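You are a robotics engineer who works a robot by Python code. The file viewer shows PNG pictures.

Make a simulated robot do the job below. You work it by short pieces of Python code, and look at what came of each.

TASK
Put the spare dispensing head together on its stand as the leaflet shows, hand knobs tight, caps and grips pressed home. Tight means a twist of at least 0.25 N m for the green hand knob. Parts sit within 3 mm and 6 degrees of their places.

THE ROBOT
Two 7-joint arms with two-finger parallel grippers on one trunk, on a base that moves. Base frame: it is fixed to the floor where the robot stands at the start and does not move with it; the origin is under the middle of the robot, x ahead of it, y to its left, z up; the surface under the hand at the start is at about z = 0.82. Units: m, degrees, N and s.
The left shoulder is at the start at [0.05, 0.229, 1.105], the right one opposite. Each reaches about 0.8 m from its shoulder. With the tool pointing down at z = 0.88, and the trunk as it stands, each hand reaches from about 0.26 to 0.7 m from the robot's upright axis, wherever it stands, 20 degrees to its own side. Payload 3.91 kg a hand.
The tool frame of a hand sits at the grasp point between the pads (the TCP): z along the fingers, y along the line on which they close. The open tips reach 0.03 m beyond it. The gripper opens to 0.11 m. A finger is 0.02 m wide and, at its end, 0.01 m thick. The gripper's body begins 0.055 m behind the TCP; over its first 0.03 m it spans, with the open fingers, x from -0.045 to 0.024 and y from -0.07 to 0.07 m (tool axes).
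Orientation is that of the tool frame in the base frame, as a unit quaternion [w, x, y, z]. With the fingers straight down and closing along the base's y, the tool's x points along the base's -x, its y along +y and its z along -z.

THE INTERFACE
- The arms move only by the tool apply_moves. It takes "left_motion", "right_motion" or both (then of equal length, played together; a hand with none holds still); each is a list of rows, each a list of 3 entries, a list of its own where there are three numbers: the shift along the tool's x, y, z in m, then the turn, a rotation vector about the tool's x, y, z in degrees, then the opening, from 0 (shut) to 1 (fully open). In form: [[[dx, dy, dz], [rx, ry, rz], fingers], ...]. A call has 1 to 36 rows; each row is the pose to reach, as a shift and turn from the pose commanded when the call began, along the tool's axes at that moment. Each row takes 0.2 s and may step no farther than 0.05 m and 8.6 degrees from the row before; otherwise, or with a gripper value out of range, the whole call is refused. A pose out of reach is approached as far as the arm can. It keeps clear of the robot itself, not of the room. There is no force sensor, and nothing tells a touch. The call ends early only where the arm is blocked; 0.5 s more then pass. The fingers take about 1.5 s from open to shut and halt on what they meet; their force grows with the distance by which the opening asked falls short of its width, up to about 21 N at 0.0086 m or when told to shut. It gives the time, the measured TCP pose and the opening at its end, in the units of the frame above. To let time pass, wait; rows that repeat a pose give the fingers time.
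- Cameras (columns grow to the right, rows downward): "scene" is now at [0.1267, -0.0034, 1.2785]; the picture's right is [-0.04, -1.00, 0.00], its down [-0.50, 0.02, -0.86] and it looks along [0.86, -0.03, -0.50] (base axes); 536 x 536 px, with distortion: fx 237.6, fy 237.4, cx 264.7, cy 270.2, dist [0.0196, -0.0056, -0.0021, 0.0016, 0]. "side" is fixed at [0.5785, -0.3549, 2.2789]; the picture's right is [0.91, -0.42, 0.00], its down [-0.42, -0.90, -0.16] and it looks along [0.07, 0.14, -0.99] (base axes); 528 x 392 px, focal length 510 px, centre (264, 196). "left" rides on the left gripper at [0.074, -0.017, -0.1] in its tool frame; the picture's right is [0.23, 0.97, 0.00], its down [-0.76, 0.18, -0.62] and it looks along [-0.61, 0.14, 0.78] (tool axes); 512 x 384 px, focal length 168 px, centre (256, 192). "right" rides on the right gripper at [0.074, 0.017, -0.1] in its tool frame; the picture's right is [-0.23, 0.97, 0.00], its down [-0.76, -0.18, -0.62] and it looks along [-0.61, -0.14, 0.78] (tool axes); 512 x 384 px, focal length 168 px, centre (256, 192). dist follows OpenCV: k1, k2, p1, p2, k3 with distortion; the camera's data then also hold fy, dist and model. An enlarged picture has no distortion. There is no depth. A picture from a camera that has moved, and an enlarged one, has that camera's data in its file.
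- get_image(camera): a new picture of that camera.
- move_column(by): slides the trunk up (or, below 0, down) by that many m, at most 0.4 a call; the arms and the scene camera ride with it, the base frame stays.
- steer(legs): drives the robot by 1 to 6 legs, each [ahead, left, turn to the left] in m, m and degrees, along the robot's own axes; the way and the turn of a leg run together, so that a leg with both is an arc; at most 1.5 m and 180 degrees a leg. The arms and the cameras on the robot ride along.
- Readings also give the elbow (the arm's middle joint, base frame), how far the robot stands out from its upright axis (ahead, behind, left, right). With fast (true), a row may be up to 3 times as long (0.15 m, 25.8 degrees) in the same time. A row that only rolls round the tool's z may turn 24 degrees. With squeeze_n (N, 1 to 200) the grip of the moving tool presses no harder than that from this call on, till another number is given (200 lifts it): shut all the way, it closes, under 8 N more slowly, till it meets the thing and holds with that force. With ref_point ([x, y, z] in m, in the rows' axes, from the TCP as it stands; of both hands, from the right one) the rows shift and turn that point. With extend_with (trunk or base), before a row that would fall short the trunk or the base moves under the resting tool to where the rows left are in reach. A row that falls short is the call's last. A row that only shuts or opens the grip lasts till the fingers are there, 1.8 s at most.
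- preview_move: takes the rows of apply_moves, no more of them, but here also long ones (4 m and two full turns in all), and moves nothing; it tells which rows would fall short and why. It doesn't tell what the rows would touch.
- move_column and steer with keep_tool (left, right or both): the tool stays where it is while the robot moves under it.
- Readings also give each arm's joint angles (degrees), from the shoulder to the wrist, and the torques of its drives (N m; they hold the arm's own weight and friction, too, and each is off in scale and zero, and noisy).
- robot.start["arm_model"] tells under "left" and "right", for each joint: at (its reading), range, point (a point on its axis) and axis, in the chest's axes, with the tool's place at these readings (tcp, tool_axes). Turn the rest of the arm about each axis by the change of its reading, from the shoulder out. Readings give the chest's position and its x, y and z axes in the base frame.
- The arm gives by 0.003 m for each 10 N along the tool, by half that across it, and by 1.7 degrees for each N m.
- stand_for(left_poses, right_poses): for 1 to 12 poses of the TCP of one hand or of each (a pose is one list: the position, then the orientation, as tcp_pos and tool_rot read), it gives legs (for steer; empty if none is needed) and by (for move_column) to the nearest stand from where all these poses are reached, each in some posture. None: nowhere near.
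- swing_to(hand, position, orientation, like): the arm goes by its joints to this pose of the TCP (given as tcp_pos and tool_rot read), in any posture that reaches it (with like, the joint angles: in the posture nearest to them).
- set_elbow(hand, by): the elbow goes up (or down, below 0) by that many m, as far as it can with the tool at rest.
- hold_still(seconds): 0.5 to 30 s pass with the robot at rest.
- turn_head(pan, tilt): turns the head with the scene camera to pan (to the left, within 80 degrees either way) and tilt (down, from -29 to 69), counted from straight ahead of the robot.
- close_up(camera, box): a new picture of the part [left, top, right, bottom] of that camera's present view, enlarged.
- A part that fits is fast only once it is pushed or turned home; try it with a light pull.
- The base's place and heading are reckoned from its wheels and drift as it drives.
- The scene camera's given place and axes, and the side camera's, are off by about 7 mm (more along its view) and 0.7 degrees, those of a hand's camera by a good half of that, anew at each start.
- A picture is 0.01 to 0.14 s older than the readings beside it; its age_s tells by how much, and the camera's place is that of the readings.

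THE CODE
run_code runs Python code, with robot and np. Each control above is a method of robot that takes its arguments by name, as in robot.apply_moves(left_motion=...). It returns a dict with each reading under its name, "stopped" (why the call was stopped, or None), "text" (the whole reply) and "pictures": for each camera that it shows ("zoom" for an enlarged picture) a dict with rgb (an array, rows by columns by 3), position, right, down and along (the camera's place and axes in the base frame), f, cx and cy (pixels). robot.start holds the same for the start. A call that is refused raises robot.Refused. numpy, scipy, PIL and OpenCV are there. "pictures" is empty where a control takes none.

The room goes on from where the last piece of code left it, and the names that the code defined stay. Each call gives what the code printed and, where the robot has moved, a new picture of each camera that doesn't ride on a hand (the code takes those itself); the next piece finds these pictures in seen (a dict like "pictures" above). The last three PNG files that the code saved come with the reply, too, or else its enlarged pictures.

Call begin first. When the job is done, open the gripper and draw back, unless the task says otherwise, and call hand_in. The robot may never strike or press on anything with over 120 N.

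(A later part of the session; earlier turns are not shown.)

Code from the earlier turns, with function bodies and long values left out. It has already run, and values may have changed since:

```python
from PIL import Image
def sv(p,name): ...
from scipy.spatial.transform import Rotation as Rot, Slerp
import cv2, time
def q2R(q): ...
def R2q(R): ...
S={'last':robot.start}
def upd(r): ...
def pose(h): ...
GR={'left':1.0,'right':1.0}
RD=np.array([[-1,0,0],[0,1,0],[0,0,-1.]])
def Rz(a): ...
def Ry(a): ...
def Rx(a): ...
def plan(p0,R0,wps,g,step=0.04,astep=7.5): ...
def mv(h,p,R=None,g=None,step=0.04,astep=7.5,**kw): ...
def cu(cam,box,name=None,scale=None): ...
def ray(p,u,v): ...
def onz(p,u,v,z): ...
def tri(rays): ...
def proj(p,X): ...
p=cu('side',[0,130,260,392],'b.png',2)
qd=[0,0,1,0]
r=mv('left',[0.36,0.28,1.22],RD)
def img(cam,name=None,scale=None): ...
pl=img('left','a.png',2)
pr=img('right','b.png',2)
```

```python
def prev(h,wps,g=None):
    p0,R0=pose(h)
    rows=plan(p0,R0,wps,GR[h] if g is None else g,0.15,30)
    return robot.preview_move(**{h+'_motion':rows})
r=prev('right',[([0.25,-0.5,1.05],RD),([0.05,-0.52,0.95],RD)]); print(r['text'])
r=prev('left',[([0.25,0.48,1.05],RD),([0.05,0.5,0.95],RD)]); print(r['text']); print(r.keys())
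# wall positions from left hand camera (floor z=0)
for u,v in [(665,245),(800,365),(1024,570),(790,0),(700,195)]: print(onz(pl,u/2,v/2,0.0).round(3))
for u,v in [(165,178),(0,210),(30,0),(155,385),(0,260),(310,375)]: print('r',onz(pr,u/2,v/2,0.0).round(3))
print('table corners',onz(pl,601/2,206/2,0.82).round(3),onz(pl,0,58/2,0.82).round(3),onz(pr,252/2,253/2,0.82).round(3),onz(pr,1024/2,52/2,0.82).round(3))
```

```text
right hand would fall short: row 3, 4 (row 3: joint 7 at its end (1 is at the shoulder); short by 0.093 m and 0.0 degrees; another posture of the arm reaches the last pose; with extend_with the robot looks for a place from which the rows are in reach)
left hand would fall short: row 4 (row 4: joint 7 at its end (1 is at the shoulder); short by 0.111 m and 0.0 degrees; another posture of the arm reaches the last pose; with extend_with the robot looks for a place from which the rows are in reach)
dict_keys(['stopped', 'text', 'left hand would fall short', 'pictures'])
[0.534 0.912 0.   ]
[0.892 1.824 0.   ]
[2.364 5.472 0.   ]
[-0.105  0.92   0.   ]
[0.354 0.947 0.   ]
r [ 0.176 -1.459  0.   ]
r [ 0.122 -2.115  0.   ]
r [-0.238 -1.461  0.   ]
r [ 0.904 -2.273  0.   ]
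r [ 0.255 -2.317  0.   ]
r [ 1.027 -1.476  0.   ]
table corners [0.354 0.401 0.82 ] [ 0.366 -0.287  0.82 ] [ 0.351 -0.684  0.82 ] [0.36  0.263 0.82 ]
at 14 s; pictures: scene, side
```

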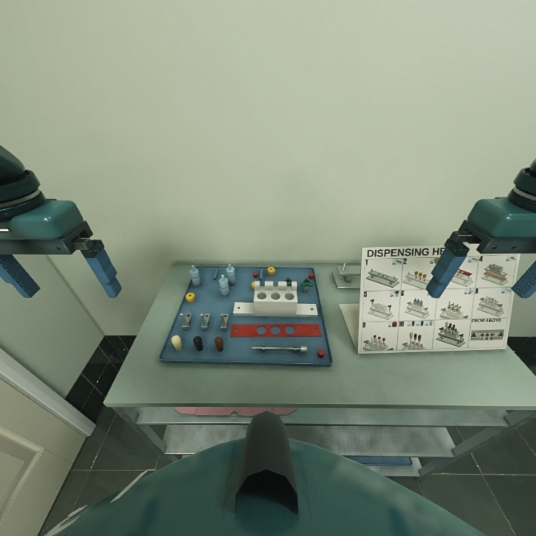

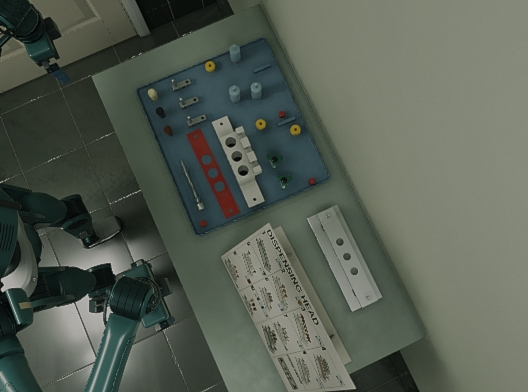

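```python
print(prev('right',[([0.03,-0.60,1.15],Rz(-70)@RD)])['text'])
print(prev('left',[([0.03,0.60,1.15],Rz(70)@RD)])['text'])
r=mv('right',[0.25,-0.50,1.18],Rz(-35)@RD); r=mv('right',[0.03,-0.60,1.12],Rz(-80)@RD)
r=mv('left',[0.25,0.50,1.18],Rz(35)@RD); r=mv('left',[0.03,0.60,1.12],Rz(80)@RD)
print(r['text'])
```

```text
every row is in reach
every row is in reach
right at [ 0.2468 -0.5041  1.1789] err [-3.2 -4.1 -1.1] ang 0.61 w 0.11 stop None
right at [ 0.0306 -0.6005  1.1199] err [ 0.6 -0.5 -0.1] ang 0.53 w 0.11 stop None
left at [0.249  0.4997 1.1776] err [-1.  -0.3 -2.4] ang 0.31 w 0.1097 stop None
left at [0.03   0.6019 1.1224] err [0.  1.9 2.4] ang 0.16 w 0.1097 stop None
t: 22.1
left_tcp_pos: [0.03, 0.6019, 1.1224]
left_tool_rot: [-0.001, -0.643, 0.766, 0.001]
left_gripper_width: 0.1097
left_joint angles: [101.1, 146.7, -83.6, 112.2, -94.1, 105.1, -135.7]
left_joint torques: [-3.39, -2.6, 6.8, 1.19, 0.11, 0.02, -0.03]
left_elbow: [-0.1948, 0.4186, 1.2352]
right_tcp_pos: [0.0306, -0.6008, 1.1216]
right_tool_rot: [0.003, 0.64, 0.769, 0.001]
right_gripper_width: 0.11
right_joint angles: [103.9, 146.6, -83.6, 112.2, -95.7, 107.0, -136.4]
right_joint torques: [-4.24, -2.32, 7.73, 0.25, 0.27, 0.18, 0.12]
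right_elbow: [-0.1916, -0.4193, 1.2241]
left joints allow a turn about the tool's z of: [30.0, -310.0]
trunk travel left (down, up): [-0.5, 0.003]
robot x, y, heading: [-0.003, 0.0002, -0.0]
stands out: [0.295, 0.295, 0.648, 0.648]
chest position: [-0.0001, 0.0009, 1.2798]
chest axes: [[1.0, 0.0, -0.0001], [0.0, 1.0, -0.0002], [0.0001, 0.0002, 1.0]]
head pan, tilt: [0.0, 40.1]
at 22 s; pictures: scene, side
```

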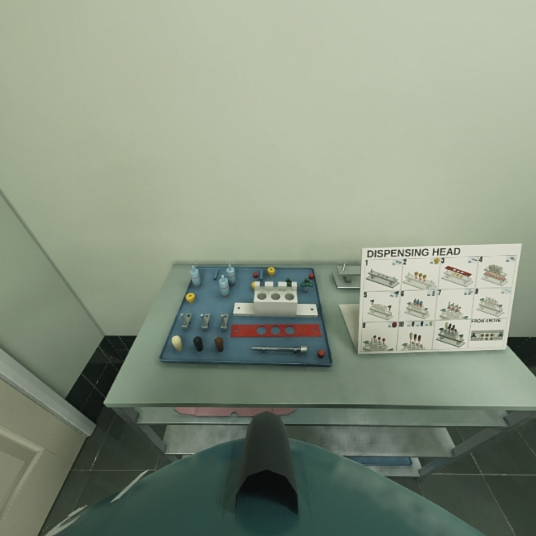

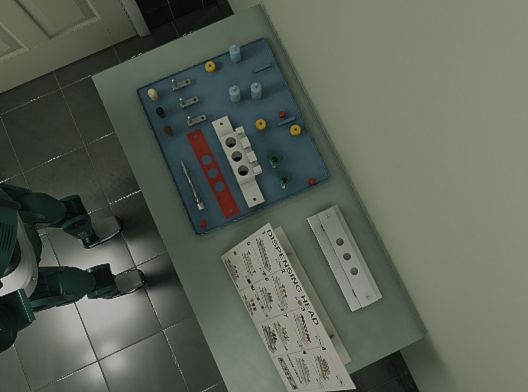

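```python
from scipy.optimize import least_squares
AM=robot.start['arm_model']
def fk(h,q):
    m=AM[h]; R=np.eye(3); t=np.zeros(3); pts=[]
    for i in range(7):
        a=np.array(m['axis'][i]); a=a/np.linalg.norm(a); P=np.array(m['point'][i])
        pts.append(R@P+t)
        Ri=Rot.from_rotvec(a*np.radians(q[i]-m['at'][i])).as_matrix()
        t=t+R@(P-Ri@P); R=R@Ri
    return R@np.array(m['tcp'])+t, R@np.array(m['tool_axes']).T, np.array(pts)
def chest(r=None):
    r=r or S['last']; return np.array(r['chest position']), np.array(r['chest axes']).T
for h in ('left','right'):
    c,Rc=chest(); p_,R_,pts=fk(h,S['last'][h+'_joint angles']); print(c+Rc@p_,S['last'][h+'_tcp_pos'],np.degrees(Rot.from_matrix((Rc@R_).T@pose(h)[1]).magnitude()))
def leaf_clear(W):
    # min distance of forearm axis to the leaflet's top edge
    a,b=W[3],W[5]; best=9
    for s in np.linspace(0,1,30):
        P=a+(b-a)*s; y=np.clip(P[1],-0.68,-0.245); best=min(best,np.linalg.norm(P-np.array([0.635,y,1.08])))
    return best
def ik(h,p,R,c,Rc,q0,swz=None):
    m=AM[h]; lo=np.array(m['range'])[:,0]; hi=np.array(m['range'])[:,1]
    def f(q):
        p_,R_,pts=fk(h,q)
        e=[*(c+Rc@p_-p)*1000,*np.degrees(Rot.from_matrix(R.T@Rc@R_).as_rotvec())*3]
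        e+=list((q-q0)*0.002)
        if swz is not None: e.append(((c+Rc@pts[3])[2]-swz)*10)
        return e
    s=least_squares(f,np.clip(q0,lo+1,hi-1),bounds=(lo,hi))
    p_,R_,pts=fk(h,s.x); W=pts@Rc.T+c
    return s.x,np.linalg.norm(s.fun[:6]),W
for h,th,ry in (('right',60,-0.30),('right',75,-0.35),('left',-60,-0.42),('left',-75,-0.38)):
  for yaw in (90,0,-90):
    c=np.array([0.04,ry,1.28]);Rc=Rz(th)
    for ez in (1.17,1.25):
        q,e,W=ik(h,np.array([0.78,-0.40,0.88]),Rz(yaw)@RD,c,Rc,np.array([70,80,-90,50,-80,80,-100.]),ez)
        print(h,th,yaw,q.round(0),round(e,2),W[3].round(3),round(leaf_clear(W),3))
```

```text
[0.03008304 0.60162168 1.12053959] [0.03, 0.6019, 1.1224] 0.17067028293453604
[ 0.03033518 -0.6004571   1.11991111] [0.0306, -0.6008, 1.1216] 0.08923837701270225
right 60 90 [ -66.  120.  -25.   68. -164.  -30. -107.] 26.78 [ 0.571 -0.387  1.323] 0.095
right 60 90 [ -66.  120.  -25.   68. -164.  -30. -107.] 26.78 [ 0.571 -0.387  1.323] 0.095
right 60 0 [  -6.   70.   -3.   56. -101.   71. -153.] 0.0 [ 0.52  -0.51   1.172] 0.044
right 60 0 [  62.   83. -107.   56.  -63.   52. -156.] 0.0 [ 0.552 -0.482  1.248] 0.081
right 60 -90 [  -6.   70.   -3.   56. -101.   71.  -63.] 0.0 [ 0.519 -0.51   1.172] 0.044
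right 60 -90 [  63.   83. -108.   56.  -63.   52.  -66.] 0.0 [ 0.552 -0.482  1.248] 0.081
right 75 90 [ -66.  107.  -33.   60. -164.  -37. -103.] 1.57 [ 0.584 -0.361  1.297] 0.103
right 75 90 [ -66.  107.  -33.   60. -164.  -37. -103.] 1.57 [ 0.584 -0.361  1.297] 0.103
right 75 0 [ 103.  102. -147.   60.  -66.   51. -154.] 0.03 [ 0.557 -0.487  1.252] 0.084
right 75 0 [ 103.  102. -147.   60.  -66.   51. -154.] 0.0 [ 0.557 -0.487  1.252] 0.084
right 75 -90 [ 103.  102. -147.   60.  -66.   51.  -64.] 0.03 [ 0.557 -0.487  1.252] 0.084
right 75 -90 [ 103.  102. -147.   60.  -66.   51.  -64.] 0.0 [ 0.557 -0.487  1.252] 0.084
left -60 90 [  19.   69.  -30.   55. -101.   71.  -55.] 0.0 [ 0.539 -0.253  1.173] 0.048
left -60 90 [  77.   74. -123.   55.  -63.   52.  -58.] 0.0 [ 0.566 -0.286  1.247] 0.085
left -60 0 [  19.   69.  -30.   55. -101.   71. -145.] 0.0 [ 0.539 -0.253  1.173] 0.048
left -60 0 [  77.   74. -122.   55.  -63.   52. -148.] 0.0 [ 0.566 -0.285  1.247] 0.085
left -60 -90 [  95.   78. -147.   82. -117.   33. -172.] 80.18 [ 0.561 -0.262  1.27 ] 0.024
left -60 -90 [  95.   78. -147.   82. -117.   33. -172.] 80.18 [ 0.561 -0.262  1.27 ] 0.024
left -75 90 [  96.   91. -147.   60.  -58.   48.  -59.] 0.0 [ 0.575 -0.295  1.264] 0.093
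left -75 90 [  62.   91. -114.   60.  -57.   47.  -59.] 0.0 [ 0.576 -0.298  1.266] 0.093
left -75 0 [  96.   91. -147.   60.  -58.   48. -149.] 0.0 [ 0.575 -0.295  1.264] 0.093
left -75 0 [  62.   91. -114.   60.  -57.   47. -149.] 0.0 [ 0.576 -0.298  1.266] 0.093
left -75 -90 [ -66.  114.  -29.   65. -164.  -33.  -98.] 11.34 [ 0.581 -0.403  1.311] 0.102
left -75 -90 [ -66.  114.  -29.   65. -164.  -33.  -98.] 11.34 [ 0.581 -0.403  1.311] 0.102
at 22 s; pictures: none, as the robot has not moved
```

```python
r=mv('left',[0.25,0.48,1.15],Rz(35)@RD); r=mv('left',[0.32,0.27,1.15],Rz(10)@RD)
r=mv('right',[0.15,-0.56,1.25],Rz(-90)@RD)
r=upd(robot.steer(legs=[[0,0,60]])); print(r['text'])
r=upd(robot.turn_head(pan=-60,tilt=45))
```

```text
left at [0.2494 0.4778 1.1491] err [-0.6 -2.2 -0.9] ang 0.35 w 0.1097 stop None
left at [0.3188 0.269  1.1487] err [-1.2 -1.  -1.3] ang 0.34 w 0.1097 stop None
right at [ 0.1524 -0.5571  1.25  ] err [2.4 2.9 0. ] ang 0.36 w 0.11 stop None
t: 30.1
left_tcp_pos: [-0.0763, 0.4104, 1.1493]
left_tool_rot: [0.003, -0.576, 0.818, -0.001]
left_gripper_width: 0.1097
left_joint angles: [85.8, 72.7, -71.9, 133.6, -81.2, 100.7, -108.6]
left_joint torques: [6.49, -0.56, 5.37, 0.16, 0.13, 0.13, -0.01]
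left_elbow: [-0.3684, 0.3955, 1.2763]
right_tcp_pos: [0.5598, -0.1429, 1.2482]
right_tool_rot: [0.001, 0.255, 0.967, -0.003]
right_gripper_width: 0.11
right_joint angles: [68.4, 131.5, -52.9, 111.1, -69.2, 103.6, -103.3]
right_joint torques: [-1.04, 3.39, 6.93, -3.05, 0.17, 0.07, 0.05]
right_elbow: [0.347, -0.346, 1.36]
trunk travel left (down, up): [-0.5, 0.003]
robot x, y, heading: [-0.0018, -0.0023, 60.3]
stands out: [0.366, 0.295, 0.584, 0.602]
chest position: [-0.0002, 0.0001, 1.2803]
chest axes: [[0.495, 0.8689, -0.0001], [-0.8689, 0.495, -0.0002], [-0.0001, 0.0002, 1.0]]
head pan, tilt: [0.0, 40.1]
at 32 s; pictures: scene, side
```

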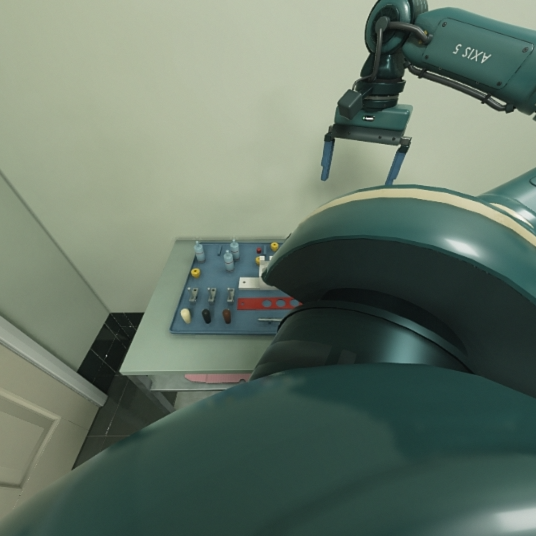

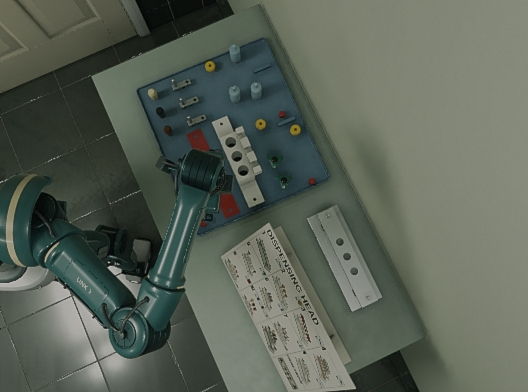

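```python
from PIL import ImageDraw
def rpose(): return np.array(S['last']['robot x, y, heading'],float)
def walk(x,y,th=60,**kw):
    x0,y0,t0=rpose(); d=Rz(t0).T@np.array([x-x0,y-y0,0])
    dt=th-t0
    r=upd(robot.steer(legs=[[float(d[0]),float(d[1]),float(dt) if abs(dt)>0.7 else 0.0]],**kw))
    print('robot',r['robot x, y, heading'],'stop',r['stopped'])
    return r
def ortho(p,z,xr,yr,res=0.0005,name=None,grid=0.02):
    xs=np.arange(xr[1],xr[0],-res); ys=np.arange(yr[1],yr[0],-res)
    X,Y=np.meshgrid(xs,ys,indexing='ij'); P=np.stack([X,Y,np.full_like(X,z)],-1)
    uv=proj(p,P).astype('float32')-PO
    im=cv2.remap(np.asarray(p['rgb']).astype('uint8'),uv[...,0],uv[...,1],cv2.INTER_CUBIC)
    if name:
        I=Image.fromarray(im); D=ImageDraw.Draw(I,'RGBA')
        for x in np.arange(np.ceil(xr[0]/grid)*grid,xr[1],grid):
            v=(xr[1]-x)/res; D.line([(0,v),(I.width,v)],fill=(255,255,0,60)); D.text((2,v-10),'%.3f'%x,fill=(255,255,0))
        for y in np.arange(np.ceil(yr[0]/grid)*grid,yr[1],grid):
            u=(yr[1]-y)/res; D.line([(u,0),(u,I.height)],fill=(255,255,0,60)); D.text((u+2,2),'%.3f'%y,fill=(255,255,0))
        I.save(name)
    return im
PO=np.float32(0.5)   # pixel-centre convention: array index = coordinate - 0.5
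r=walk(0.03,0.05)
r=mv('right',[0.68,0.0,1.08],RD); print(r['text'])
p=img('right','a.png',2)
ortho(p,0.83,(0.42,0.88),(-0.22,0.32),0.0005,'b.png',0.04);
```

```text
robot [0.0276, 0.0466, 60.4] stop None
right at [ 6.7850e-01 -1.0000e-03  1.0821e+00] err [-1.5 -1.   2.1] ang 0.11 w 0.11 stop None
t: 34.7
left_tcp_pos: [-0.0468, 0.4597, 1.15]
left_tool_rot: [0.004, -0.576, 0.817, -0.001]
left_gripper_width: 0.1097
left_joint angles: [85.8, 72.7, -71.9, 133.5, -81.2, 100.7, -108.5]
left_joint torques: [6.35, -0.71, 5.37, 0.12, 0.14, 0.08, -0.05]
left_elbow: [-0.3416, 0.447, 1.2806]
right_tcp_pos: [0.6785, -0.001, 1.0821]
right_tool_rot: [0.0, 0.0, 1.0, -0.001]
right_gripper_width: 0.11
right_joint angles: [62.4, 107.4, -72.3, 98.9, -83.5, 80.3, -127.4]
right_joint torques: [1.77, 4.8, 7.44, -1.33, 0.05, 0.06, 0.1]
right_elbow: [0.4855, -0.2233, 1.3224]
right joints allow a turn about the tool's z of: [300.0, -40.0]
trunk travel left (down, up): [-0.5, 0.003]
robot x, y, heading: [0.0278, 0.0469, 60.4]
stands out: [0.366, 0.295, 0.583, 0.639]
chest position: [0.0295, 0.0495, 1.2805]
chest axes: [[0.4942, 0.8694, 0.0], [-0.8694, 0.4942, 0.0], [0.0, 0.0, 1.0]]
head pan, tilt: [-60.0, 44.9]
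at 35 s; pictures: scene, side, a.png, b.png
```

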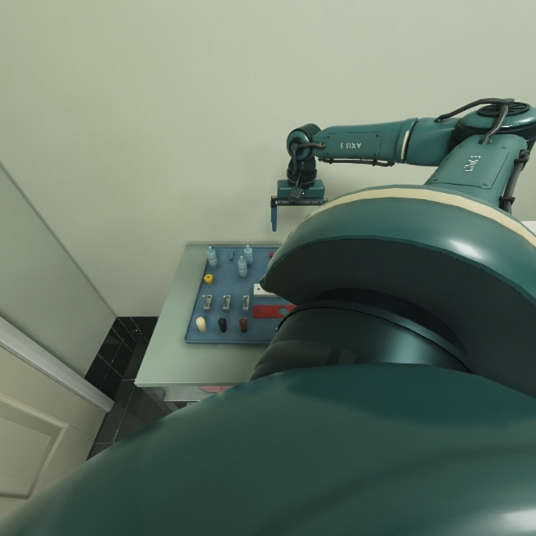

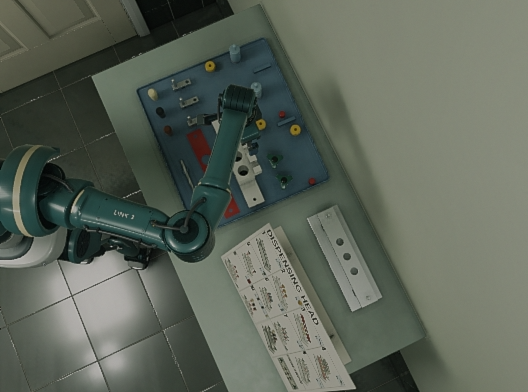

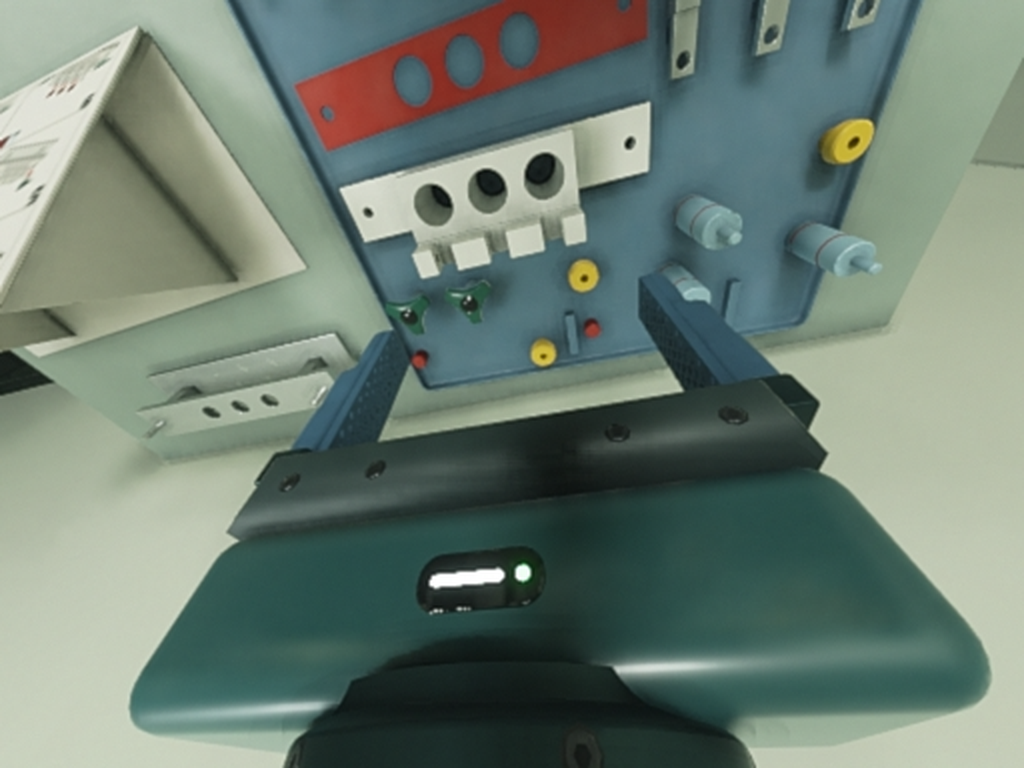

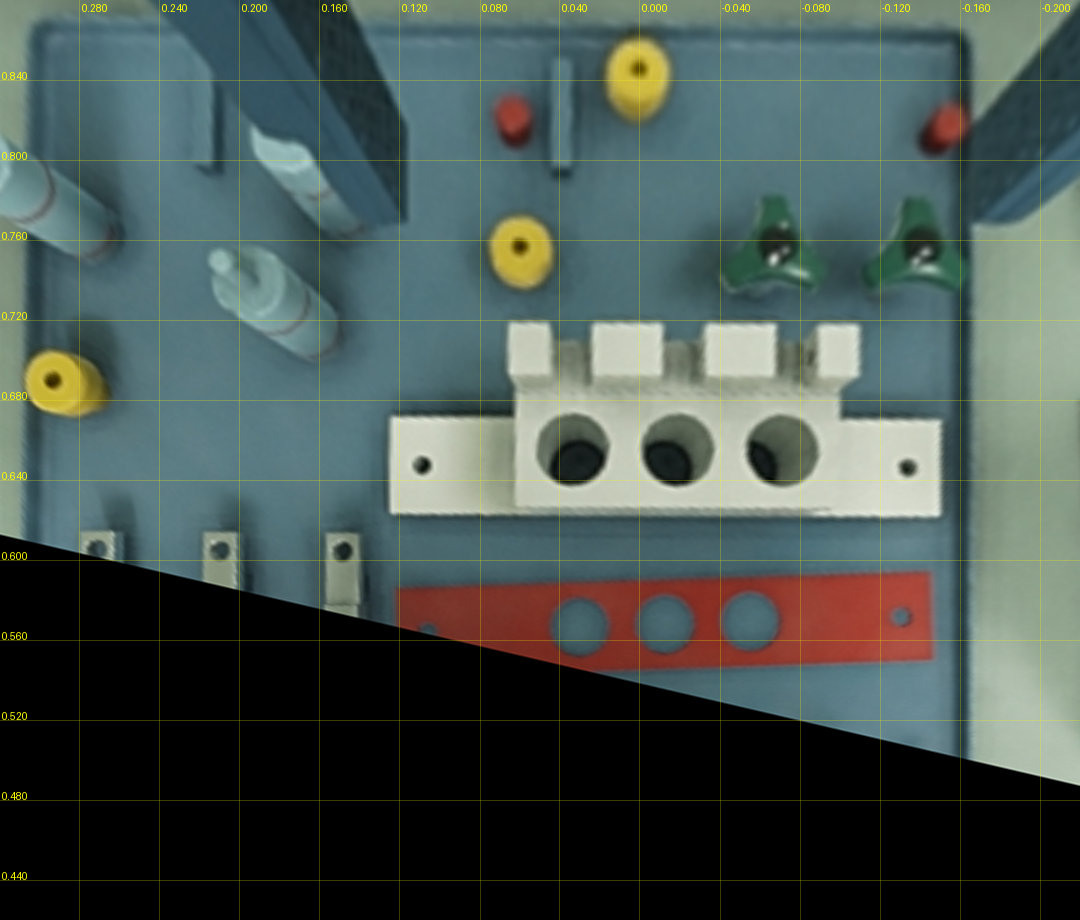

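```python
FE={'g1':[0.567,0.030,0.828,0.0145],'g2':[0.568,-0.0125,0.828,0.0145],'g3':[0.5695,-0.055,0.828,0.0145],'gl':[0.564,0.106,0.828,0.0048],'gr':[0.572,-0.131,0.828,0.0048],
 'b1':[0.646,0.030,0.894,0.0148],'b2':[0.646,-0.0126,0.894,0.0148],'b3':[0.646,-0.055,0.894,0.0148],'bl':[0.646,0.106,0.84,0.0045],'br':[0.645,-0.130,0.84,0.0045]}
MASK=np.zeros((384,512),'uint8')
cv2.fillPoly(MASK,[(np.array([(0,768),(120,690),(220,530),(255,455),(290,440),(335,370),(385,325),(412,335),(385,432),(680,385),(634,315),(636,272),(665,268),(755,368),(800,368),(825,400),(835,465),(1000,660),(1024,768)])/2).astype('int32')],1)
def nominal(h='right'):
    return img(h)
def zoom_at(p,X,half=43,cam='right'):
    u,v=proj(p,X); W,H=(512,384)
    hw,hh=half,half*0.75
    l=np.clip(u-hw,0,W-2*hw); t=np.clip(v-hh,0,H-2*hh)
    z=cu(cam,[round(l),round(t),round(l+2*hw),round(t+2*hh)])
    return z
def visible(p,X,m=8):
    if (np.array(X)-p['position'])@p['along']<0.02: return False
    u,v=proj(p,X)
    if not(m<u<512-m and m<v<384-m): return False
    return not MASK[max(0,int(v-m)):int(v+m),max(0,int(u-m)):int(u+m)].any()
VIEWS=[]
def snap(FE):
    r=upd(robot.hold_still(seconds=0.6))
    p=img('right'); V={'full':p,'tcp':pose('right'),'z':{},'q':r['right_joint angles']}
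    for k,f in FE.items():
        if visible(p,f[:3]): V['z'][k]=zoom_at(p,f[:3])
    VIEWS.append(V); print('  ',list(V['z']))
t0=time.time()
for P,R in [([0.62,0.0,1.03],RD),([0.66,-0.05,0.99],RD),([0.60,0.0,1.0],Ry(-20)@RD),([0.62,-0.03,1.03],Rz(-45)@RD),([0.61,-0.03,1.02],Rz(-90)@RD),([0.61,-0.08,1.10],Rz(-90)@RD),([0.60,-0.02,1.02],Rx(20)@Rz(-90)@RD)]:
    mv('right',P,R); snap(FE)
print(time.time()-t0)
```

```text
right at [6.2090e-01 3.0000e-04 1.0278e+00] err [ 0.9  0.3 -2.2] ang 0.23 w 0.11 stop None
   ['g1', 'g2', 'g3', 'gl', 'gr', 'b1', 'b2', 'b3', 'bl', 'br']
right at [ 0.6585 -0.0467  0.988 ] err [-1.5  3.3 -2. ] ang 0.23 w 0.11 stop None
   ['g1', 'g2', 'g3', 'gr', 'b1', 'b2', 'b3', 'bl', 'br']
right at [ 0.5981 -0.0021  1.0008] err [-1.9 -2.1  0.8] ang 0.26 w 0.11 stop None
   ['g1', 'g2', 'g3', 'gl', 'gr', 'b1', 'b2', 'b3', 'bl', 'br']
right at [ 0.622  -0.0303  1.0315] err [ 2.  -0.3  1.5] ang 0.36 w 0.11 stop None
   ['g1', 'g2', 'g3', 'gr', 'b1', 'b2', 'b3', 'bl', 'br']
right at [ 0.609  -0.0302  1.0178] err [-1.  -0.2 -2.2] ang 0.44 w 0.11 stop None
   ['g1', 'g2', 'g3', 'gr', 'b1', 'b2', 'b3', 'br']
right at [ 0.6132 -0.0802  1.0995] err [ 3.2 -0.2 -0.5] ang 0.23 w 0.11 stop None
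   ['g1', 'g2', 'g3', 'gr', 'b1', 'b2', 'b3', 'br']
right at [ 0.5984 -0.0238  1.0246] err [-1.6 -3.8  4.6] ang 0.28 w 0.11 stop None
   ['g1', 'g2', 'g3', 'gl', 'b1', 'b2', 'b3', 'bl']
43.782315731048584
at 49 s; pictures: scene, side, 157_zoom.png, 158_zoom.png, 159_zoom.png
```

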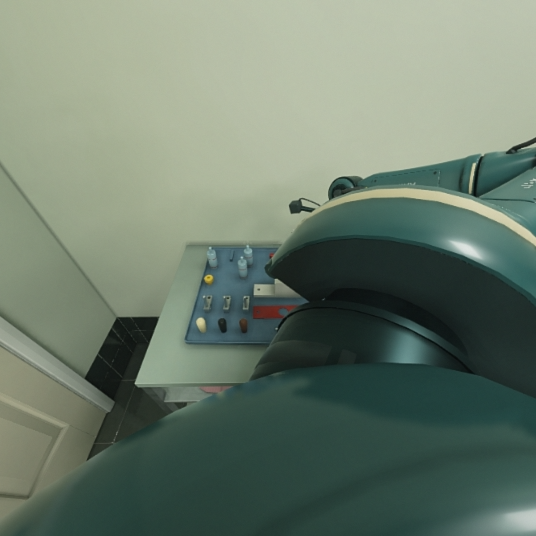

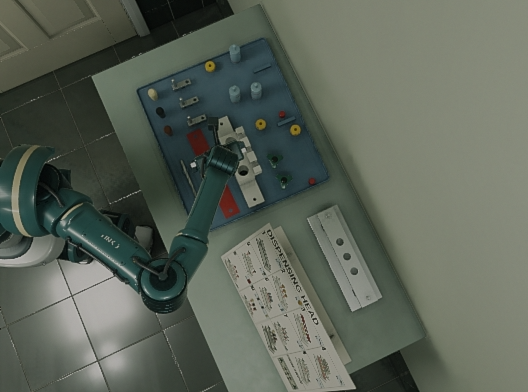

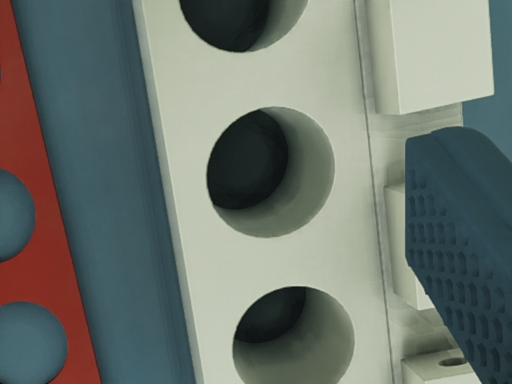

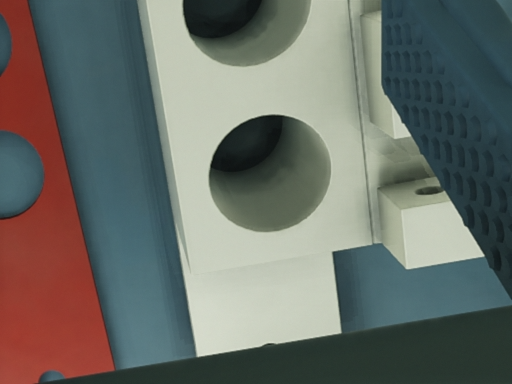

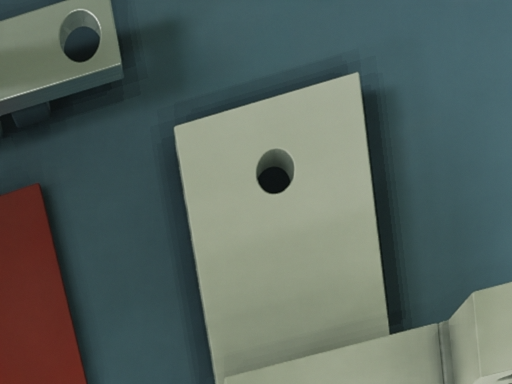

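```python
for P,R in [([0.60,-0.02,1.03],Rz(-135)@RD),([0.58,-0.01,1.02],Rz(-180)@RD),([0.60,0.0,1.02],Ry(-20)@Rz(-180)@RD),([0.60,0.0,1.04],Rz(-225)@RD),([0.61,0.02,1.02],Rz(-270)@RD),([0.61,0.0,1.03],Rx(-20)@Rz(-270)@RD),([0.60,0.02,1.02],Ry(-15)@Rz(-270)@RD)]:
    mv('right',P,R); snap(FE)
for V in VIEWS:
    p0,R0=V['tcp']; c=V['full']; Rc=np.array([c['right'],c['down'],c['along']]).T
    print((R0.T@(c['position']-p0)*1000).round(2),np.degrees(Rot.from_matrix(R0.T@Rc).as_rotvec()).round(2),c['f'])
ims=[np.asarray(VIEWS[i]['z'][k]['rgb']) for i,k in ((0,'b2'),(0,'g2'),(4,'b2'),(8,'b2'))]
Image.fromarray(np.vstack([np.hstack(ims[:2]),np.hstack(ims[2:])]).astype('uint8')).save('a.png')
```

```text
right at [ 0.6002 -0.0167  1.0266] err [ 0.2  3.3 -3.4] ang 0.4 w 0.11 stop None
   ['g1', 'g2', 'g3', 'gl', 'gr', 'b1', 'b2', 'b3', 'bl']
right at [ 0.5806 -0.0101  1.02  ] err [ 0.6 -0.1  0. ] ang 0.49 w 0.11 stop None
   ['g1', 'g2', 'g3', 'gl', 'gr', 'b1', 'b2', 'b3', 'bl', 'br']
right at [6.015e-01 2.000e-04 1.019e+00] err [ 1.5  0.2 -1. ] ang 0.55 w 0.11 stop None
   ['g1', 'g2', 'g3', 'gl', 'b1', 'b2', 'b3', 'bl', 'br']
right at [0.5998 0.0018 1.0401] err [-0.2  1.8  0.1] ang 0.31 w 0.11 stop None
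   ['g1', 'g2', 'g3', 'gl', 'gr', 'b1', 'b2', 'b3', 'bl']
right at [0.6104 0.0182 1.0202] err [ 0.4 -1.8  0.2] ang 0.26 w 0.11 stop None
   ['g1', 'g2', 'g3', 'gl', 'b1', 'b2', 'b3', 'bl']
right at [ 0.6094 -0.0021  1.0302] err [-0.6 -2.1  0.2] ang 0.28 w 0.11 stop None
   ['g1', 'g2', 'g3', 'gr', 'b1', 'b2', 'b3', 'br']
right at [0.5994 0.0214 1.0211] err [-0.6  1.4  1.1] ang 0.17 w 0.11 stop None
   ['g1', 'g2', 'g3', 'b1', 'b2', 'b3', 'bl']
[ 74.    17.3  -99.23] [-27.5  -34.53  98.7 ] 168.3
[ 73.9   16.7  -99.63] [-27.37 -34.59  98.83] 168.3
[ 73.54  17.04 -99.49] [-27.39 -34.63  98.68] 168.3
[  73.42   18.1  -100.39] [-27.27 -34.5   98.74] 168.3
[  73.34   17.93 -100.3 ] [-27.23 -34.35  98.78] 168.3
[  73.14   17.39 -101.19] [-27.33 -34.52  98.66] 168.3
[ 75.17  18.44 -98.51] [-27.45 -34.56  98.72] 168.3
[ 74.12  19.01 -99.97] [-27.45 -34.44  98.76] 168.3
[ 74.57  17.5  -98.96] [-27.41 -34.47  98.61] 168.3
[ 75.55  16.32 -99.29] [-27.61 -34.33  98.82] 168.3
[ 75.75  16.97 -99.16] [-27.34 -34.47  98.79] 168.3
[ 75.18  15.62 -99.33] [-27.46 -34.5   98.71] 168.3
[ 74.5   17.38 -99.64] [-27.29 -34.44  98.87] 168.3
[ 72.36  14.88 -99.45] [-27.47 -34.48  98.84] 168.3
at 63 s; pictures: scene, side, a.png
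```

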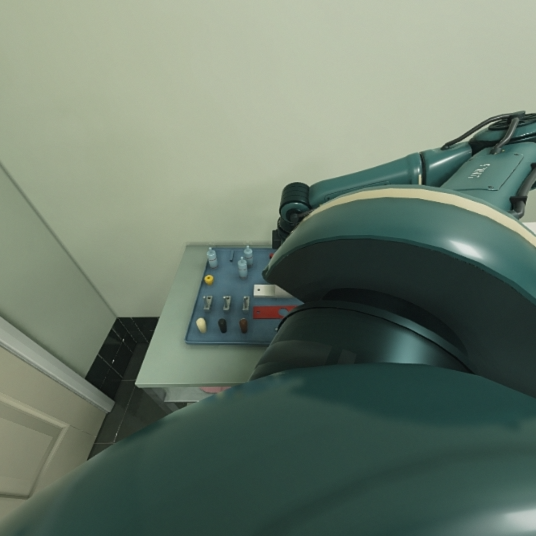

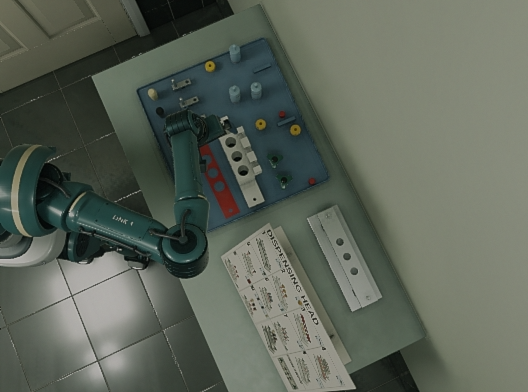

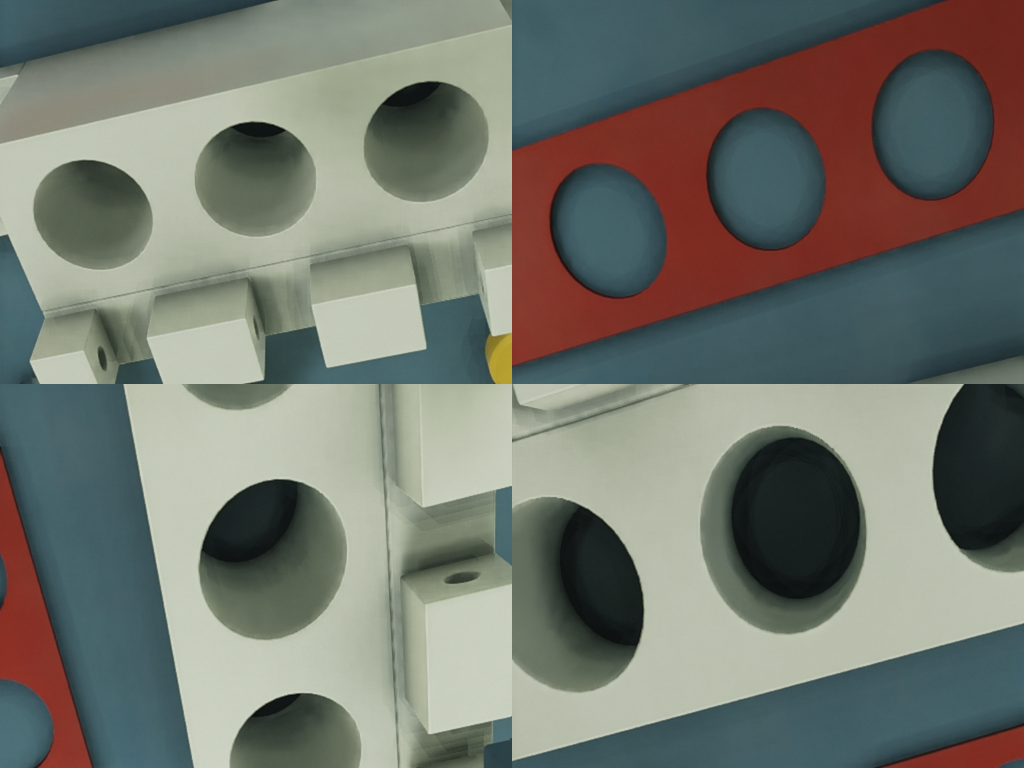

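```python
for V in VIEWS[5:9]:
    print(V['tcp'][0],V['full']['position'],[ (np.array(z['position'])*1000).round(1).tolist() for z in V['z'].values()])
r=mv('right',[0.61,-0.02,1.02],Rz(-225)@RD)
for i in range(8):
    r=upd(robot.hold_still(seconds=0.5)); p=img('right')
    p0,R0=pose('right')
    print(r['t'],r['right_tcp_pos'],r['right_tool_rot'],r['chest position'],r['right_joint angles'],p['position'],(R0.T@(p['position']-p0)*1000).round(2))
print(type(r['right_tcp_pos']),repr(r['right_tcp_pos']))
Image.new('RGB',(8,8)).save('n.png')
```

```text
[ 0.6131 -0.0801  1.0995] [ 0.6307 -0.0073  1.2009] [[630.7, -7.3, 1200.9], [630.7, -7.3, 1200.9], [630.7, -7.3, 1200.9], [630.7, -7.3, 1200.9], [630.7, -7.3, 1200.9], [630.7, -7.3, 1200.9], [630.7, -7.3, 1200.9], [630.7, -7.3, 1200.9]]
[ 0.5982 -0.0241  1.025 ] [0.6168 0.0127 1.1433] [[616.8, 12.7, 1143.3], [616.8, 12.7, 1143.3], [616.8, 12.7, 1143.3], [616.8, 12.7, 1143.3], [616.8, 12.7, 1143.3], [616.8, 12.7, 1143.3], [616.8, 12.7, 1143.3], [616.8, 12.7, 1143.3]]
[ 0.5998 -0.0165  1.0267] [0.6652 0.0229 1.1268] [[665.2, 22.9, 1126.8], [665.2, 22.9, 1126.8], [665.2, 22.9, 1126.8], [665.2, 22.9, 1126.8], [665.2, 22.9, 1126.8], [665.2, 22.9, 1126.8], [665.2, 22.9, 1126.8], [665.2, 22.9, 1126.8], [665.2, 22.9, 1126.8]]
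[ 0.5808 -0.0101  1.02  ] [ 0.6553 -0.0277  1.119 ] [[655.3, -27.7, 1119.0], [655.3, -27.7, 1119.0], [655.3, -27.7, 1119.0], [655.3, -27.7, 1119.0], [655.3, -27.7, 1119.0], [655.3, -27.7, 1119.0], [655.3, -27.7, 1119.0], [655.3, -27.7, 1119.0], [655.3, -27.7, 1119.0], [655.3, -27.7, 1119.0]]
right at [ 0.612  -0.0206  1.0187] err [ 2.  -0.6 -1.3] ang 0.14 w 0.11 stop None
65.3 [0.6121, -0.0205, 1.0188] [0.0, 0.924, -0.383, 0.001] [0.0301, 0.0494, 1.2859] [68.3, 114.0, -91.1, 114.1, -90.5, 67.3, 105.5] [ 0.6522 -0.0859  1.1188] [ 74.79  17.78 -99.88]
65.8 [0.612, -0.0204, 1.0188] [0.0, 0.924, -0.383, 0.001] [0.0301, 0.0494, 1.2859] [68.3, 114.0, -91.1, 114.1, -90.5, 67.3, 105.5] [ 0.6521 -0.0858  1.1188] [ 74.79  17.78 -99.88]
66.3 [0.6121, -0.0204, 1.0188] [0.0, 0.924, -0.383, 0.001] [0.0301, 0.0494, 1.2859] [68.3, 114.0, -91.1, 114.1, -90.5, 67.3, 105.5] [ 0.6522 -0.0858  1.1188] [ 74.79  17.78 -99.88]
66.8 [0.6121, -0.0204, 1.0188] [0.0, 0.924, -0.383, 0.001] [0.0301, 0.0494, 1.2859] [68.3, 114.0, -91.1, 114.1, -90.5, 67.3, 105.5] [ 0.6521 -0.0859  1.1188] [ 74.79  17.92 -99.88]
67.4 [0.6121, -0.0204, 1.0188] [0.0, 0.924, -0.383, 0.001] [0.0301, 0.0494, 1.2859] [68.3, 114.0, -91.1, 114.1, -90.5, 67.3, 105.5] [ 0.6521 -0.0859  1.1188] [ 74.79  17.92 -99.88]
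67.9 [0.6121, -0.0204, 1.0188] [0.0, 0.924, -0.383, 0.001] [0.0301, 0.0494, 1.2859] [68.3, 114.0, -91.1, 114.1, -90.5, 67.3, 105.5] [ 0.6522 -0.0859  1.1188] [ 74.86  17.85 -99.88]
68.4 [0.6121, -0.0204, 1.0188] [0.0, 0.924, -0.383, 0.001] [0.0301, 0.0494, 1.2859] [68.3, 114.0, -91.1, 114.1, -90.5, 67.3, 105.5] [ 0.6522 -0.0858  1.1188] [ 74.79  17.78 -99.88]
68.9 [0.6121, -0.0204, 1.0188] [0.0, 0.924, -0.383, 0.001] [0.0301, 0.0494, 1.2859] [68.3, 114.0, -91.1, 114.1, -90.5, 67.3, 105.5] [ 0.6522 -0.0859  1.1188] [ 74.86  17.85 -99.88]
<class 'list'> [0.6121, -0.0204, 1.0188]
at 69 s; pictures: scene, side, n.png
```

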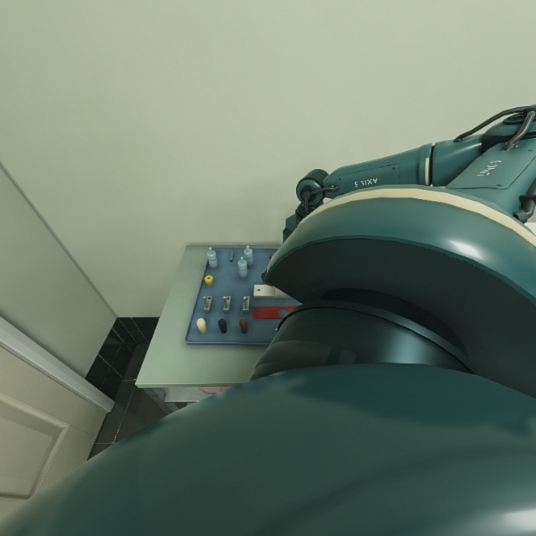

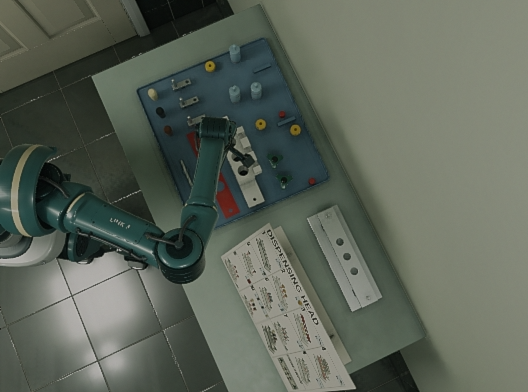

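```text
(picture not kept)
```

```python
from scipy.ndimage import map_coordinates, gaussian_filter
def camR(p): 
    M=np.array([p['right'],p['down'],p['along']]).T
    u,_,vt=np.linalg.svd(M); return u@vt
def withpose(p,c,Rc):
    q=dict(p); q['position']=np.array(c); q['right'],q['down'],q['along']=Rc[:,0],Rc[:,1],Rc[:,2]; return q
def corr(p,x):
    Rc=camR(p); return withpose(p,np.array(p['position'])+Rc@x[:3],Rc@Rot.from_rotvec(x[3:6]).as_matrix())
def gimg(p,s=0.8):
    if '_g' not in p:
        a=np.sqrt(np.asarray(p['rgb']).astype(float)+5)*16
        p['_g']=gaussian_filter(a,(s,s,0))
    return p['_g']
def samp(p,P):
    uv=proj(p,P)-0.5; g=gimg(p)
    out=np.stack([map_coordinates(g[...,i],[uv[...,1],uv[...,0]],order=1,mode='nearest') for i in range(3)],-1)
    ok=(uv[...,0]>1)&(uv[...,0]<g.shape[1]-2)&(uv[...,1]>1)&(uv[...,1]<g.shape[0]-2)
    return out,ok
def cpts(C,r,a,E=None):
    e1,e2=(np.array([1.,0,0]),np.array([0,1.,0])) if E is None else E
    r=np.asarray(r)[...,None]
    return np.array(C)+r*(np.cos(a)[...,None]*e1+np.sin(a)[...,None]*e2)
def csearch(p,C,r,rng=0.008,st=0.0004,E=None,cap=40,angs=None):
    a=np.radians(np.arange(0,360,7.5) if angs is None else angs); o=np.arange(-rng,rng+1e-9,st)
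    e1,e2=(np.array([1.,0,0]),np.array([0,1.,0])) if E is None else E
    O=(o[:,None,None]*e1+o[None,:,None]*e2)[:,:,None,:]
    A,ok=samp(p,O+cpts(C,np.full(a.shape,r-0.0005),a,E)); B,ok2=samp(p,O+cpts(C,np.full(a.shape,r+0.0005),a,E))
    sc=(np.minimum(np.linalg.norm(A-B,axis=-1),cap)*ok*ok2).mean(-1)
    i,j=np.unravel_index(sc.argmax(),sc.shape)
    return np.array(C)+o[i]*e1+o[j]*e2,sc.max()
def cedges(p,C,r,w=0.0012,E=None,thr=10,angs=None):
    a=np.radians(np.arange(0,360,4.) if angs is None else angs); t=np.linspace(-w,w,41)
    P=cpts(C,r+t[None,:]+0*a[:,None],a[:,None]+0*t[None,:],E)
    v,ok=samp(p,P); g=np.linalg.norm(v[:,2:]-v[:,:-2],axis=-1); out=[]
    for i in range(len(a)):
        k=g[i].argmax()
        if not ok[i].all() or k<2 or k>len(g[i])-3: continue
        lo,hi=max(0,k-5),min(40,k+7)
        if np.linalg.norm(v[i,hi]-v[i,lo])<thr: continue
        ww=np.clip(g[i,max(0,k-6):k+7]-0.6*g[i,k],0,None); kk=(ww*np.arange(max(0,k-6),max(0,k-6)+len(ww))).sum()/ww.sum()
        out.append(proj(p,cpts(C,np.array(r+np.interp(kk+1,np.arange(41),t)),np.array(a[i]),E)))
    return np.array(out).reshape(-1,2)
def back(p,uv,P0,n=np.array([0,0,1.])):
    uv=np.atleast_2d(uv)
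    d=((uv[:,0]-p['cx'])/p['f'])[:,None]*p['right']+((uv[:,1]-p['cy'])/p['f'])[:,None]*p['down']+p['along']
    t=((np.array(P0)-p['position'])@n)/(d@n)
    return p['position']+d*t[:,None]
def cres(p,uv,f):
    P=back(p,uv,f[:3]); return (np.hypot(P[:,0]-f[0],P[:,1]-f[1])-f[3])*1000
def cfit(p,f,rng=0.008,fixr=False,angs=None,w=0.0012):
    C,s=csearch(p,f[:3],f[3],rng,angs=angs) if rng>0 else (np.array(f[:3]),0)
    g=np.array([*C,f[3]])
    for ww in (w,w*0.6):
        uv=cedges(p,g[:3],g[3],ww,angs=angs)
        if len(uv)<8: return None,None,None
        s_=least_squares(lambda x:cres(p,uv,[x[0]/1000,x[1]/1000,f[2],f[3] if fixr else x[2]/1000]),[g[0]*1000,g[1]*1000,g[3]*1000],loss='cauchy',f_scale=0.1)
        g=np.array([s_.x[0]/1000,s_.x[1]/1000,f[2],f[3] if fixr else s_.x[2]/1000])
    e=cres(p,uv,g); good=np.abs(e)<0.25
    return g,uv[good],int(good.sum())
OBS=[]
for i,V in enumerate(VIEWS):
    s=''
    for k,z in V['z'].items():
        g,uv,n=cfit(z,FE[k],0.011)
        if g is not None and n>55: OBS.append((i,k,uv)); s+=' %s(%.1f,%.1f,r%.2f)'%(k,(g[0]-FE[k][0])*1000,(g[1]-FE[k][1])*1000,g[3]*1000)
    print(i,s)
keys=list(FE)
def bres(x):
    out=[]
    for i,k,uv in OBS:
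        j=keys.index(k); out.append(cres(corr(VIEWS[i]['z'][k],x[:6]/1000),uv[::3],x[6+4*j:10+4*j]/1000))
    return np.concatenate(out)
x0=np.concatenate([np.zeros(6),np.array([FE[k] for k in keys]).ravel()*1000])
sol=least_squares(bres,x0,loss='soft_l1',f_scale=0.3)
print(sol.x[:6].round(2),'rms',np.sqrt(np.mean(sol.fun**2)))
for j,k in enumerate(keys): print(k,sol.x[6+4*j:10+4*j].round(2))
```

```text
0  g1(-2.2,0.1,r14.80) g2(-1.8,0.0,r14.81) g3(-2.0,0.0,r14.81) gl(-1.7,-0.1,r4.81) gr(-2.0,0.8,r4.79) b1(-2.2,0.5,r14.91) b2(-2.4,0.7,r14.91) b3(-2.6,0.8,r14.90) bl(-2.8,-0.6,r4.68) br(-2.9,2.2,r4.64)
1  g1(-1.8,-2.0,r14.84) g2(-1.6,-2.2,r14.80) g3(-1.8,-2.3,r14.81) gr(-2.0,-1.5,r4.81) b1(-1.6,-2.3,r14.91) b2(-1.9,-2.0,r14.88) b3(-2.2,-1.9,r14.88) bl(-1.9,-3.9,r4.71) br(-2.5,-0.7,r4.65)
2  g1(-1.1,-0.5,r14.79) g2(-0.7,-0.4,r14.79) g3(-0.9,-0.4,r14.79) gl(-0.5,-1.1,r4.78) gr(-0.9,0.5,r4.79) b1(-2.2,-0.1,r14.81) b2(-2.4,0.4,r14.81) b3(-2.6,0.8,r14.80) bl(-3.2,-1.9,r4.67) br(-3.3,2.5,r4.64)
3  g1(0.5,2.1,r14.89) g2(0.9,1.9,r14.87) g3(0.7,1.8,r14.84) gr(0.6,2.6,r4.78) b1(1.0,2.2,r15.02) b2(0.7,2.2,r15.00) b3(0.4,2.2,r14.98) bl(0.9,1.9,r4.74) br(0.3,3.8,r4.62)
4  g1(3.6,1.3,r14.82) g2(4.0,1.3,r14.80) g3(3.9,1.4,r14.78) gr(3.9,2.4,r4.75) b1(3.6,1.4,r14.97) b2(3.3,1.6,r14.97) b3(3.0,1.7,r14.94) br(3.7,3.6,r4.61)
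5  g1(3.7,-0.6,r14.96) g2(4.1,-1.1,r14.95) g3(4.1,-1.6,r14.93) gr(4.1,-1.5,r4.80) b1(4.5,-0.4,r15.14) b2(4.3,-0.9,r15.09) b3(4.1,-1.4,r15.10) br(4.8,-1.0,r4.64)
6  g1(4.4,3.7,r14.89) g2(4.7,3.4,r14.86) g3(4.6,3.3,r14.85) gl(5.1,3.7,r4.82) b1(4.7,3.7,r15.03) b2(4.4,3.6,r15.00) b3(4.1,3.4,r15.00) bl(5.2,3.2,r4.73)
7  g1(6.8,-1.8,r14.81) g2(7.2,-1.9,r14.81) g3(7.1,-1.9,r14.84) gl(7.4,-2.2,r4.81) gr(6.9,-1.3,r4.77) b1(6.6,-1.4,r15.01) b2(6.4,-1.4,r14.99) b3(6.2,-1.4,r15.00) bl(7.4,-2.3,r4.72)
8  g1(5.7,-5.2,r14.74) g2(6.1,-5.1,r14.75) g3(6.0,-5.1,r14.78) gl(6.3,-6.1,r4.77) gr(5.9,-4.4,r4.79) b1(5.1,-4.4,r14.89) b2(5.0,-4.1,r14.94) b3(4.8,-4.1,r14.94) bl(5.8,-6.5,r4.67) br(6.1,-3.7,r4.71)
9  g1(8.4,-4.1,r14.88) g2(8.7,-4.3,r14.89) g3(8.5,-4.6,r14.90) gl(9.2,-4.6,r4.78) b1(8.4,-3.3,r15.01) b2(8.2,-3.5,r15.07) b3(8.0,-3.9,r15.07) bl(9.1,-5.0,r4.67) br(8.8,-4.0,r4.73)
10  g1(3.1,-7.5,r14.78) g2(3.4,-7.5,r14.83) g3(3.3,-7.6,r14.85) gl(3.8,-8.4,r4.74) gr(3.1,-7.2,r4.84) b1(3.1,-6.7,r14.89) b2(3.0,-6.4,r14.92) b3(2.8,-6.5,r15.00) bl(3.4,-9.4,r4.63)
11  g1(0.5,-7.3,r14.80) g2(0.8,-7.4,r14.83) g3(0.6,-7.5,r14.85) gl(1.2,-8.1,r4.76) b1(0.6,-6.9,r14.90) b2(0.5,-6.6,r14.93) b3(0.4,-6.6,r14.97) bl(0.4,-9.4,r4.63)
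12  g1(-0.7,-9.4,r14.84) g2(-0.2,-9.7,r14.73) g3(-0.6,-9.9,r14.89) gr(-0.8,-9.9,r4.85) b1(-0.3,-8.7,r14.94) b2(-0.4,-8.6,r14.97) b3(-0.6,-8.9,r15.03) br(-0.5,-9.3,r4.71)
13  g1(1.7,-4.6,r14.83) g2(2.0,-4.7,r14.87) g3(1.7,-4.9,r14.86) b1(1.6,-4.3,r14.92) b2(1.5,-4.0,r14.96) b3(1.3,-4.1,r15.01) bl(1.2,-6.8,r4.64)
[ 0.11  8.32 -8.36 -2.84 -5.86  1.95] rms 0.5121672046333412
g1 [567.39  29.06 827.17  15.46]
g2 [568.59 -15.38 827.15  15.45]
g3 [569.8  -59.75 827.15  15.46]
gl [565.35 107.81 826.76   5.01]
gr [ 571.84 -138.45  827.13    5.02]
b1 [649.65  29.09 896.17  15.57]
b2 [649.23 -15.13 896.19  15.58]
b3 [648.81 -59.32 896.18  15.59]
bl [650.69 108.09 836.68   4.98]
br [ 648.22 -138.05  836.54    4.93]
at 69 s; pictures: none, as the robot has not moved
```

```python
NV=len(VIEWS)
def bres2(x,wp=1/0.7,wr=1/2.5):
    out=[]; D=x[6+4*len(keys):].reshape(NV,6)
    for i,k,uv in OBS:
        j=keys.index(k); out.append(cres(corr(VIEWS[i]['z'][k],(x[:6]+D[i])/1000),uv[::6],x[6+4*j:10+4*j]/1000)/0.15)
    out.append((D*np.array([wp]*3+[wr]*3)).ravel())
    return np.concatenate(out)
sol2=least_squares(bres2,np.concatenate([sol.x,np.zeros(6*NV)]),max_nfev=12)
D=sol2.x[6+4*len(keys):].reshape(NV,6)
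print(sol2.x[:6].round(2),'rms',0.15*np.sqrt(np.mean(sol2.fun[:-6*NV]**2)))
cov=np.linalg.inv(sol2.jac.T@sol2.jac); print('sd',np.sqrt(np.diag(cov))[:6].round(2))
for j,k in enumerate(keys): print(k,sol2.x[6+4*j:10+4*j].round(2))
A=[];B=[]
for i,V in enumerate(VIEWS):
    c=corr(V['full'],(sol2.x[:6]+D[i])/1000); p0,R0=V['tcp']
    t=R0.T@(c['position']-p0)*1000; rv=Rot.from_matrix(R0.T@camR(c)).as_rotvec()*1000
    A.append([*t,*rv]); print(i,D[i].round(2),t.round(2),rv.round(1))
A=np.array(A); print('sd cam',D.std(0).round(2),'sd tcp',A.std(0).round(2),A.mean(0))
```

```text
[-0.36  5.94 -6.36 -8.2  -3.68  1.44] rms 0.0630052132636993
sd [0.26 0.69 1.17 0.72 2.09 2.77]
g1 [568.18  28.39 830.72  15.15]
g2 [569.43 -15.16 830.66  15.15]
g3 [570.64 -58.73 830.49  15.17]
gl [566.01 105.61 830.71   4.89]
gr [ 572.84 -135.85  830.57    4.91]
b1 [649.19  28.73 896.91  15.37]
b2 [648.84 -14.91 896.92  15.37]
b3 [648.49 -58.52 896.87  15.39]
bl [649.81 106.   839.58   4.85]
br [ 647.87 -135.64  839.53    4.82]
0 [-0.    0.26 -0.21 -0.33 -1.28  0.42] [  73.36   16.76 -108.24] [-482.6 -613.6 1724.1]
1 [ 0.64  0.35  0.37 -0.37  1.56 -0.65] [  72.69   16.7  -108.24] [-482.3 -612.8 1724.4]
2 [ 0.05  0.22  0.93 -0.33 -0.03  0.47] [  72.22   16.42 -107.58] [-481.7 -614.4 1723.3]
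3 [-0.19 -0.2   0.74 -0.49  0.2  -0.48] [  72.58   17.35 -108.37] [-479.6 -612.1 1723.4]
4 [ 0.42 -0.07 -0.18 -0.26  0.41  0.01] [  72.8    17.86 -109.07] [-479.1 -609.2 1724.5]
5 [-0.58 -1.48  0.35  2.17  0.19  0.65] [  73.6    16.54 -108.68] [-479.1 -610.  1723.7]
6 [-0.91  0.57 -0.11  1.68  1.48 -0.08] [  74.44   16.96 -107.63] [-482.4 -610.3 1723.5]
7 [-0.44 -0.03  0.18  0.35 -0.64 -0.82] [  73.55   18.04 -108.49] [-481.3 -611.1 1724. ]
8 [-0.04  0.12 -0.89 -0.89 -1.34  1.07] [  74.44   17.06 -108.42] [-481.5 -612.8 1722.9]
9 [ 0.67  0.33  0.05  0.34 -0.66  0.06] [  74.54   16.35 -108.13] [-484.3 -609.  1725.9]
10 [ 0.05  0.22 -0.47 -0.51 -1.48 -0.07] [  75.26   16.53 -108.34] [-479.6 -612.8 1725.1]
11 [ 0.78  0.55  0.52 -0.33  0.53 -0.75] [  73.69   15.7  -107.95] [-483.  -611.9 1722.5]
12 [-0.41  0.39 -0.58 -1.55  0.94  0.81] [  74.05   16.48 -109.02] [-481.7 -611.4 1726.3]
13 [-0.03 -1.24 -0.7   0.53  0.11 -0.64] [  73.16   14.66 -107.9 ] [-482.1 -611.1 1725.3]
sd cam [0.48 0.6  0.53 0.94 0.95 0.59] sd tcp [0.84 0.81 0.43 1.52 1.56 1.07] [  73.59911841   16.6723164  -108.28987796 -481.44384618 -611.61624507
 1724.21553075]
at 69 s; pictures: none, as the robot has not moved
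```

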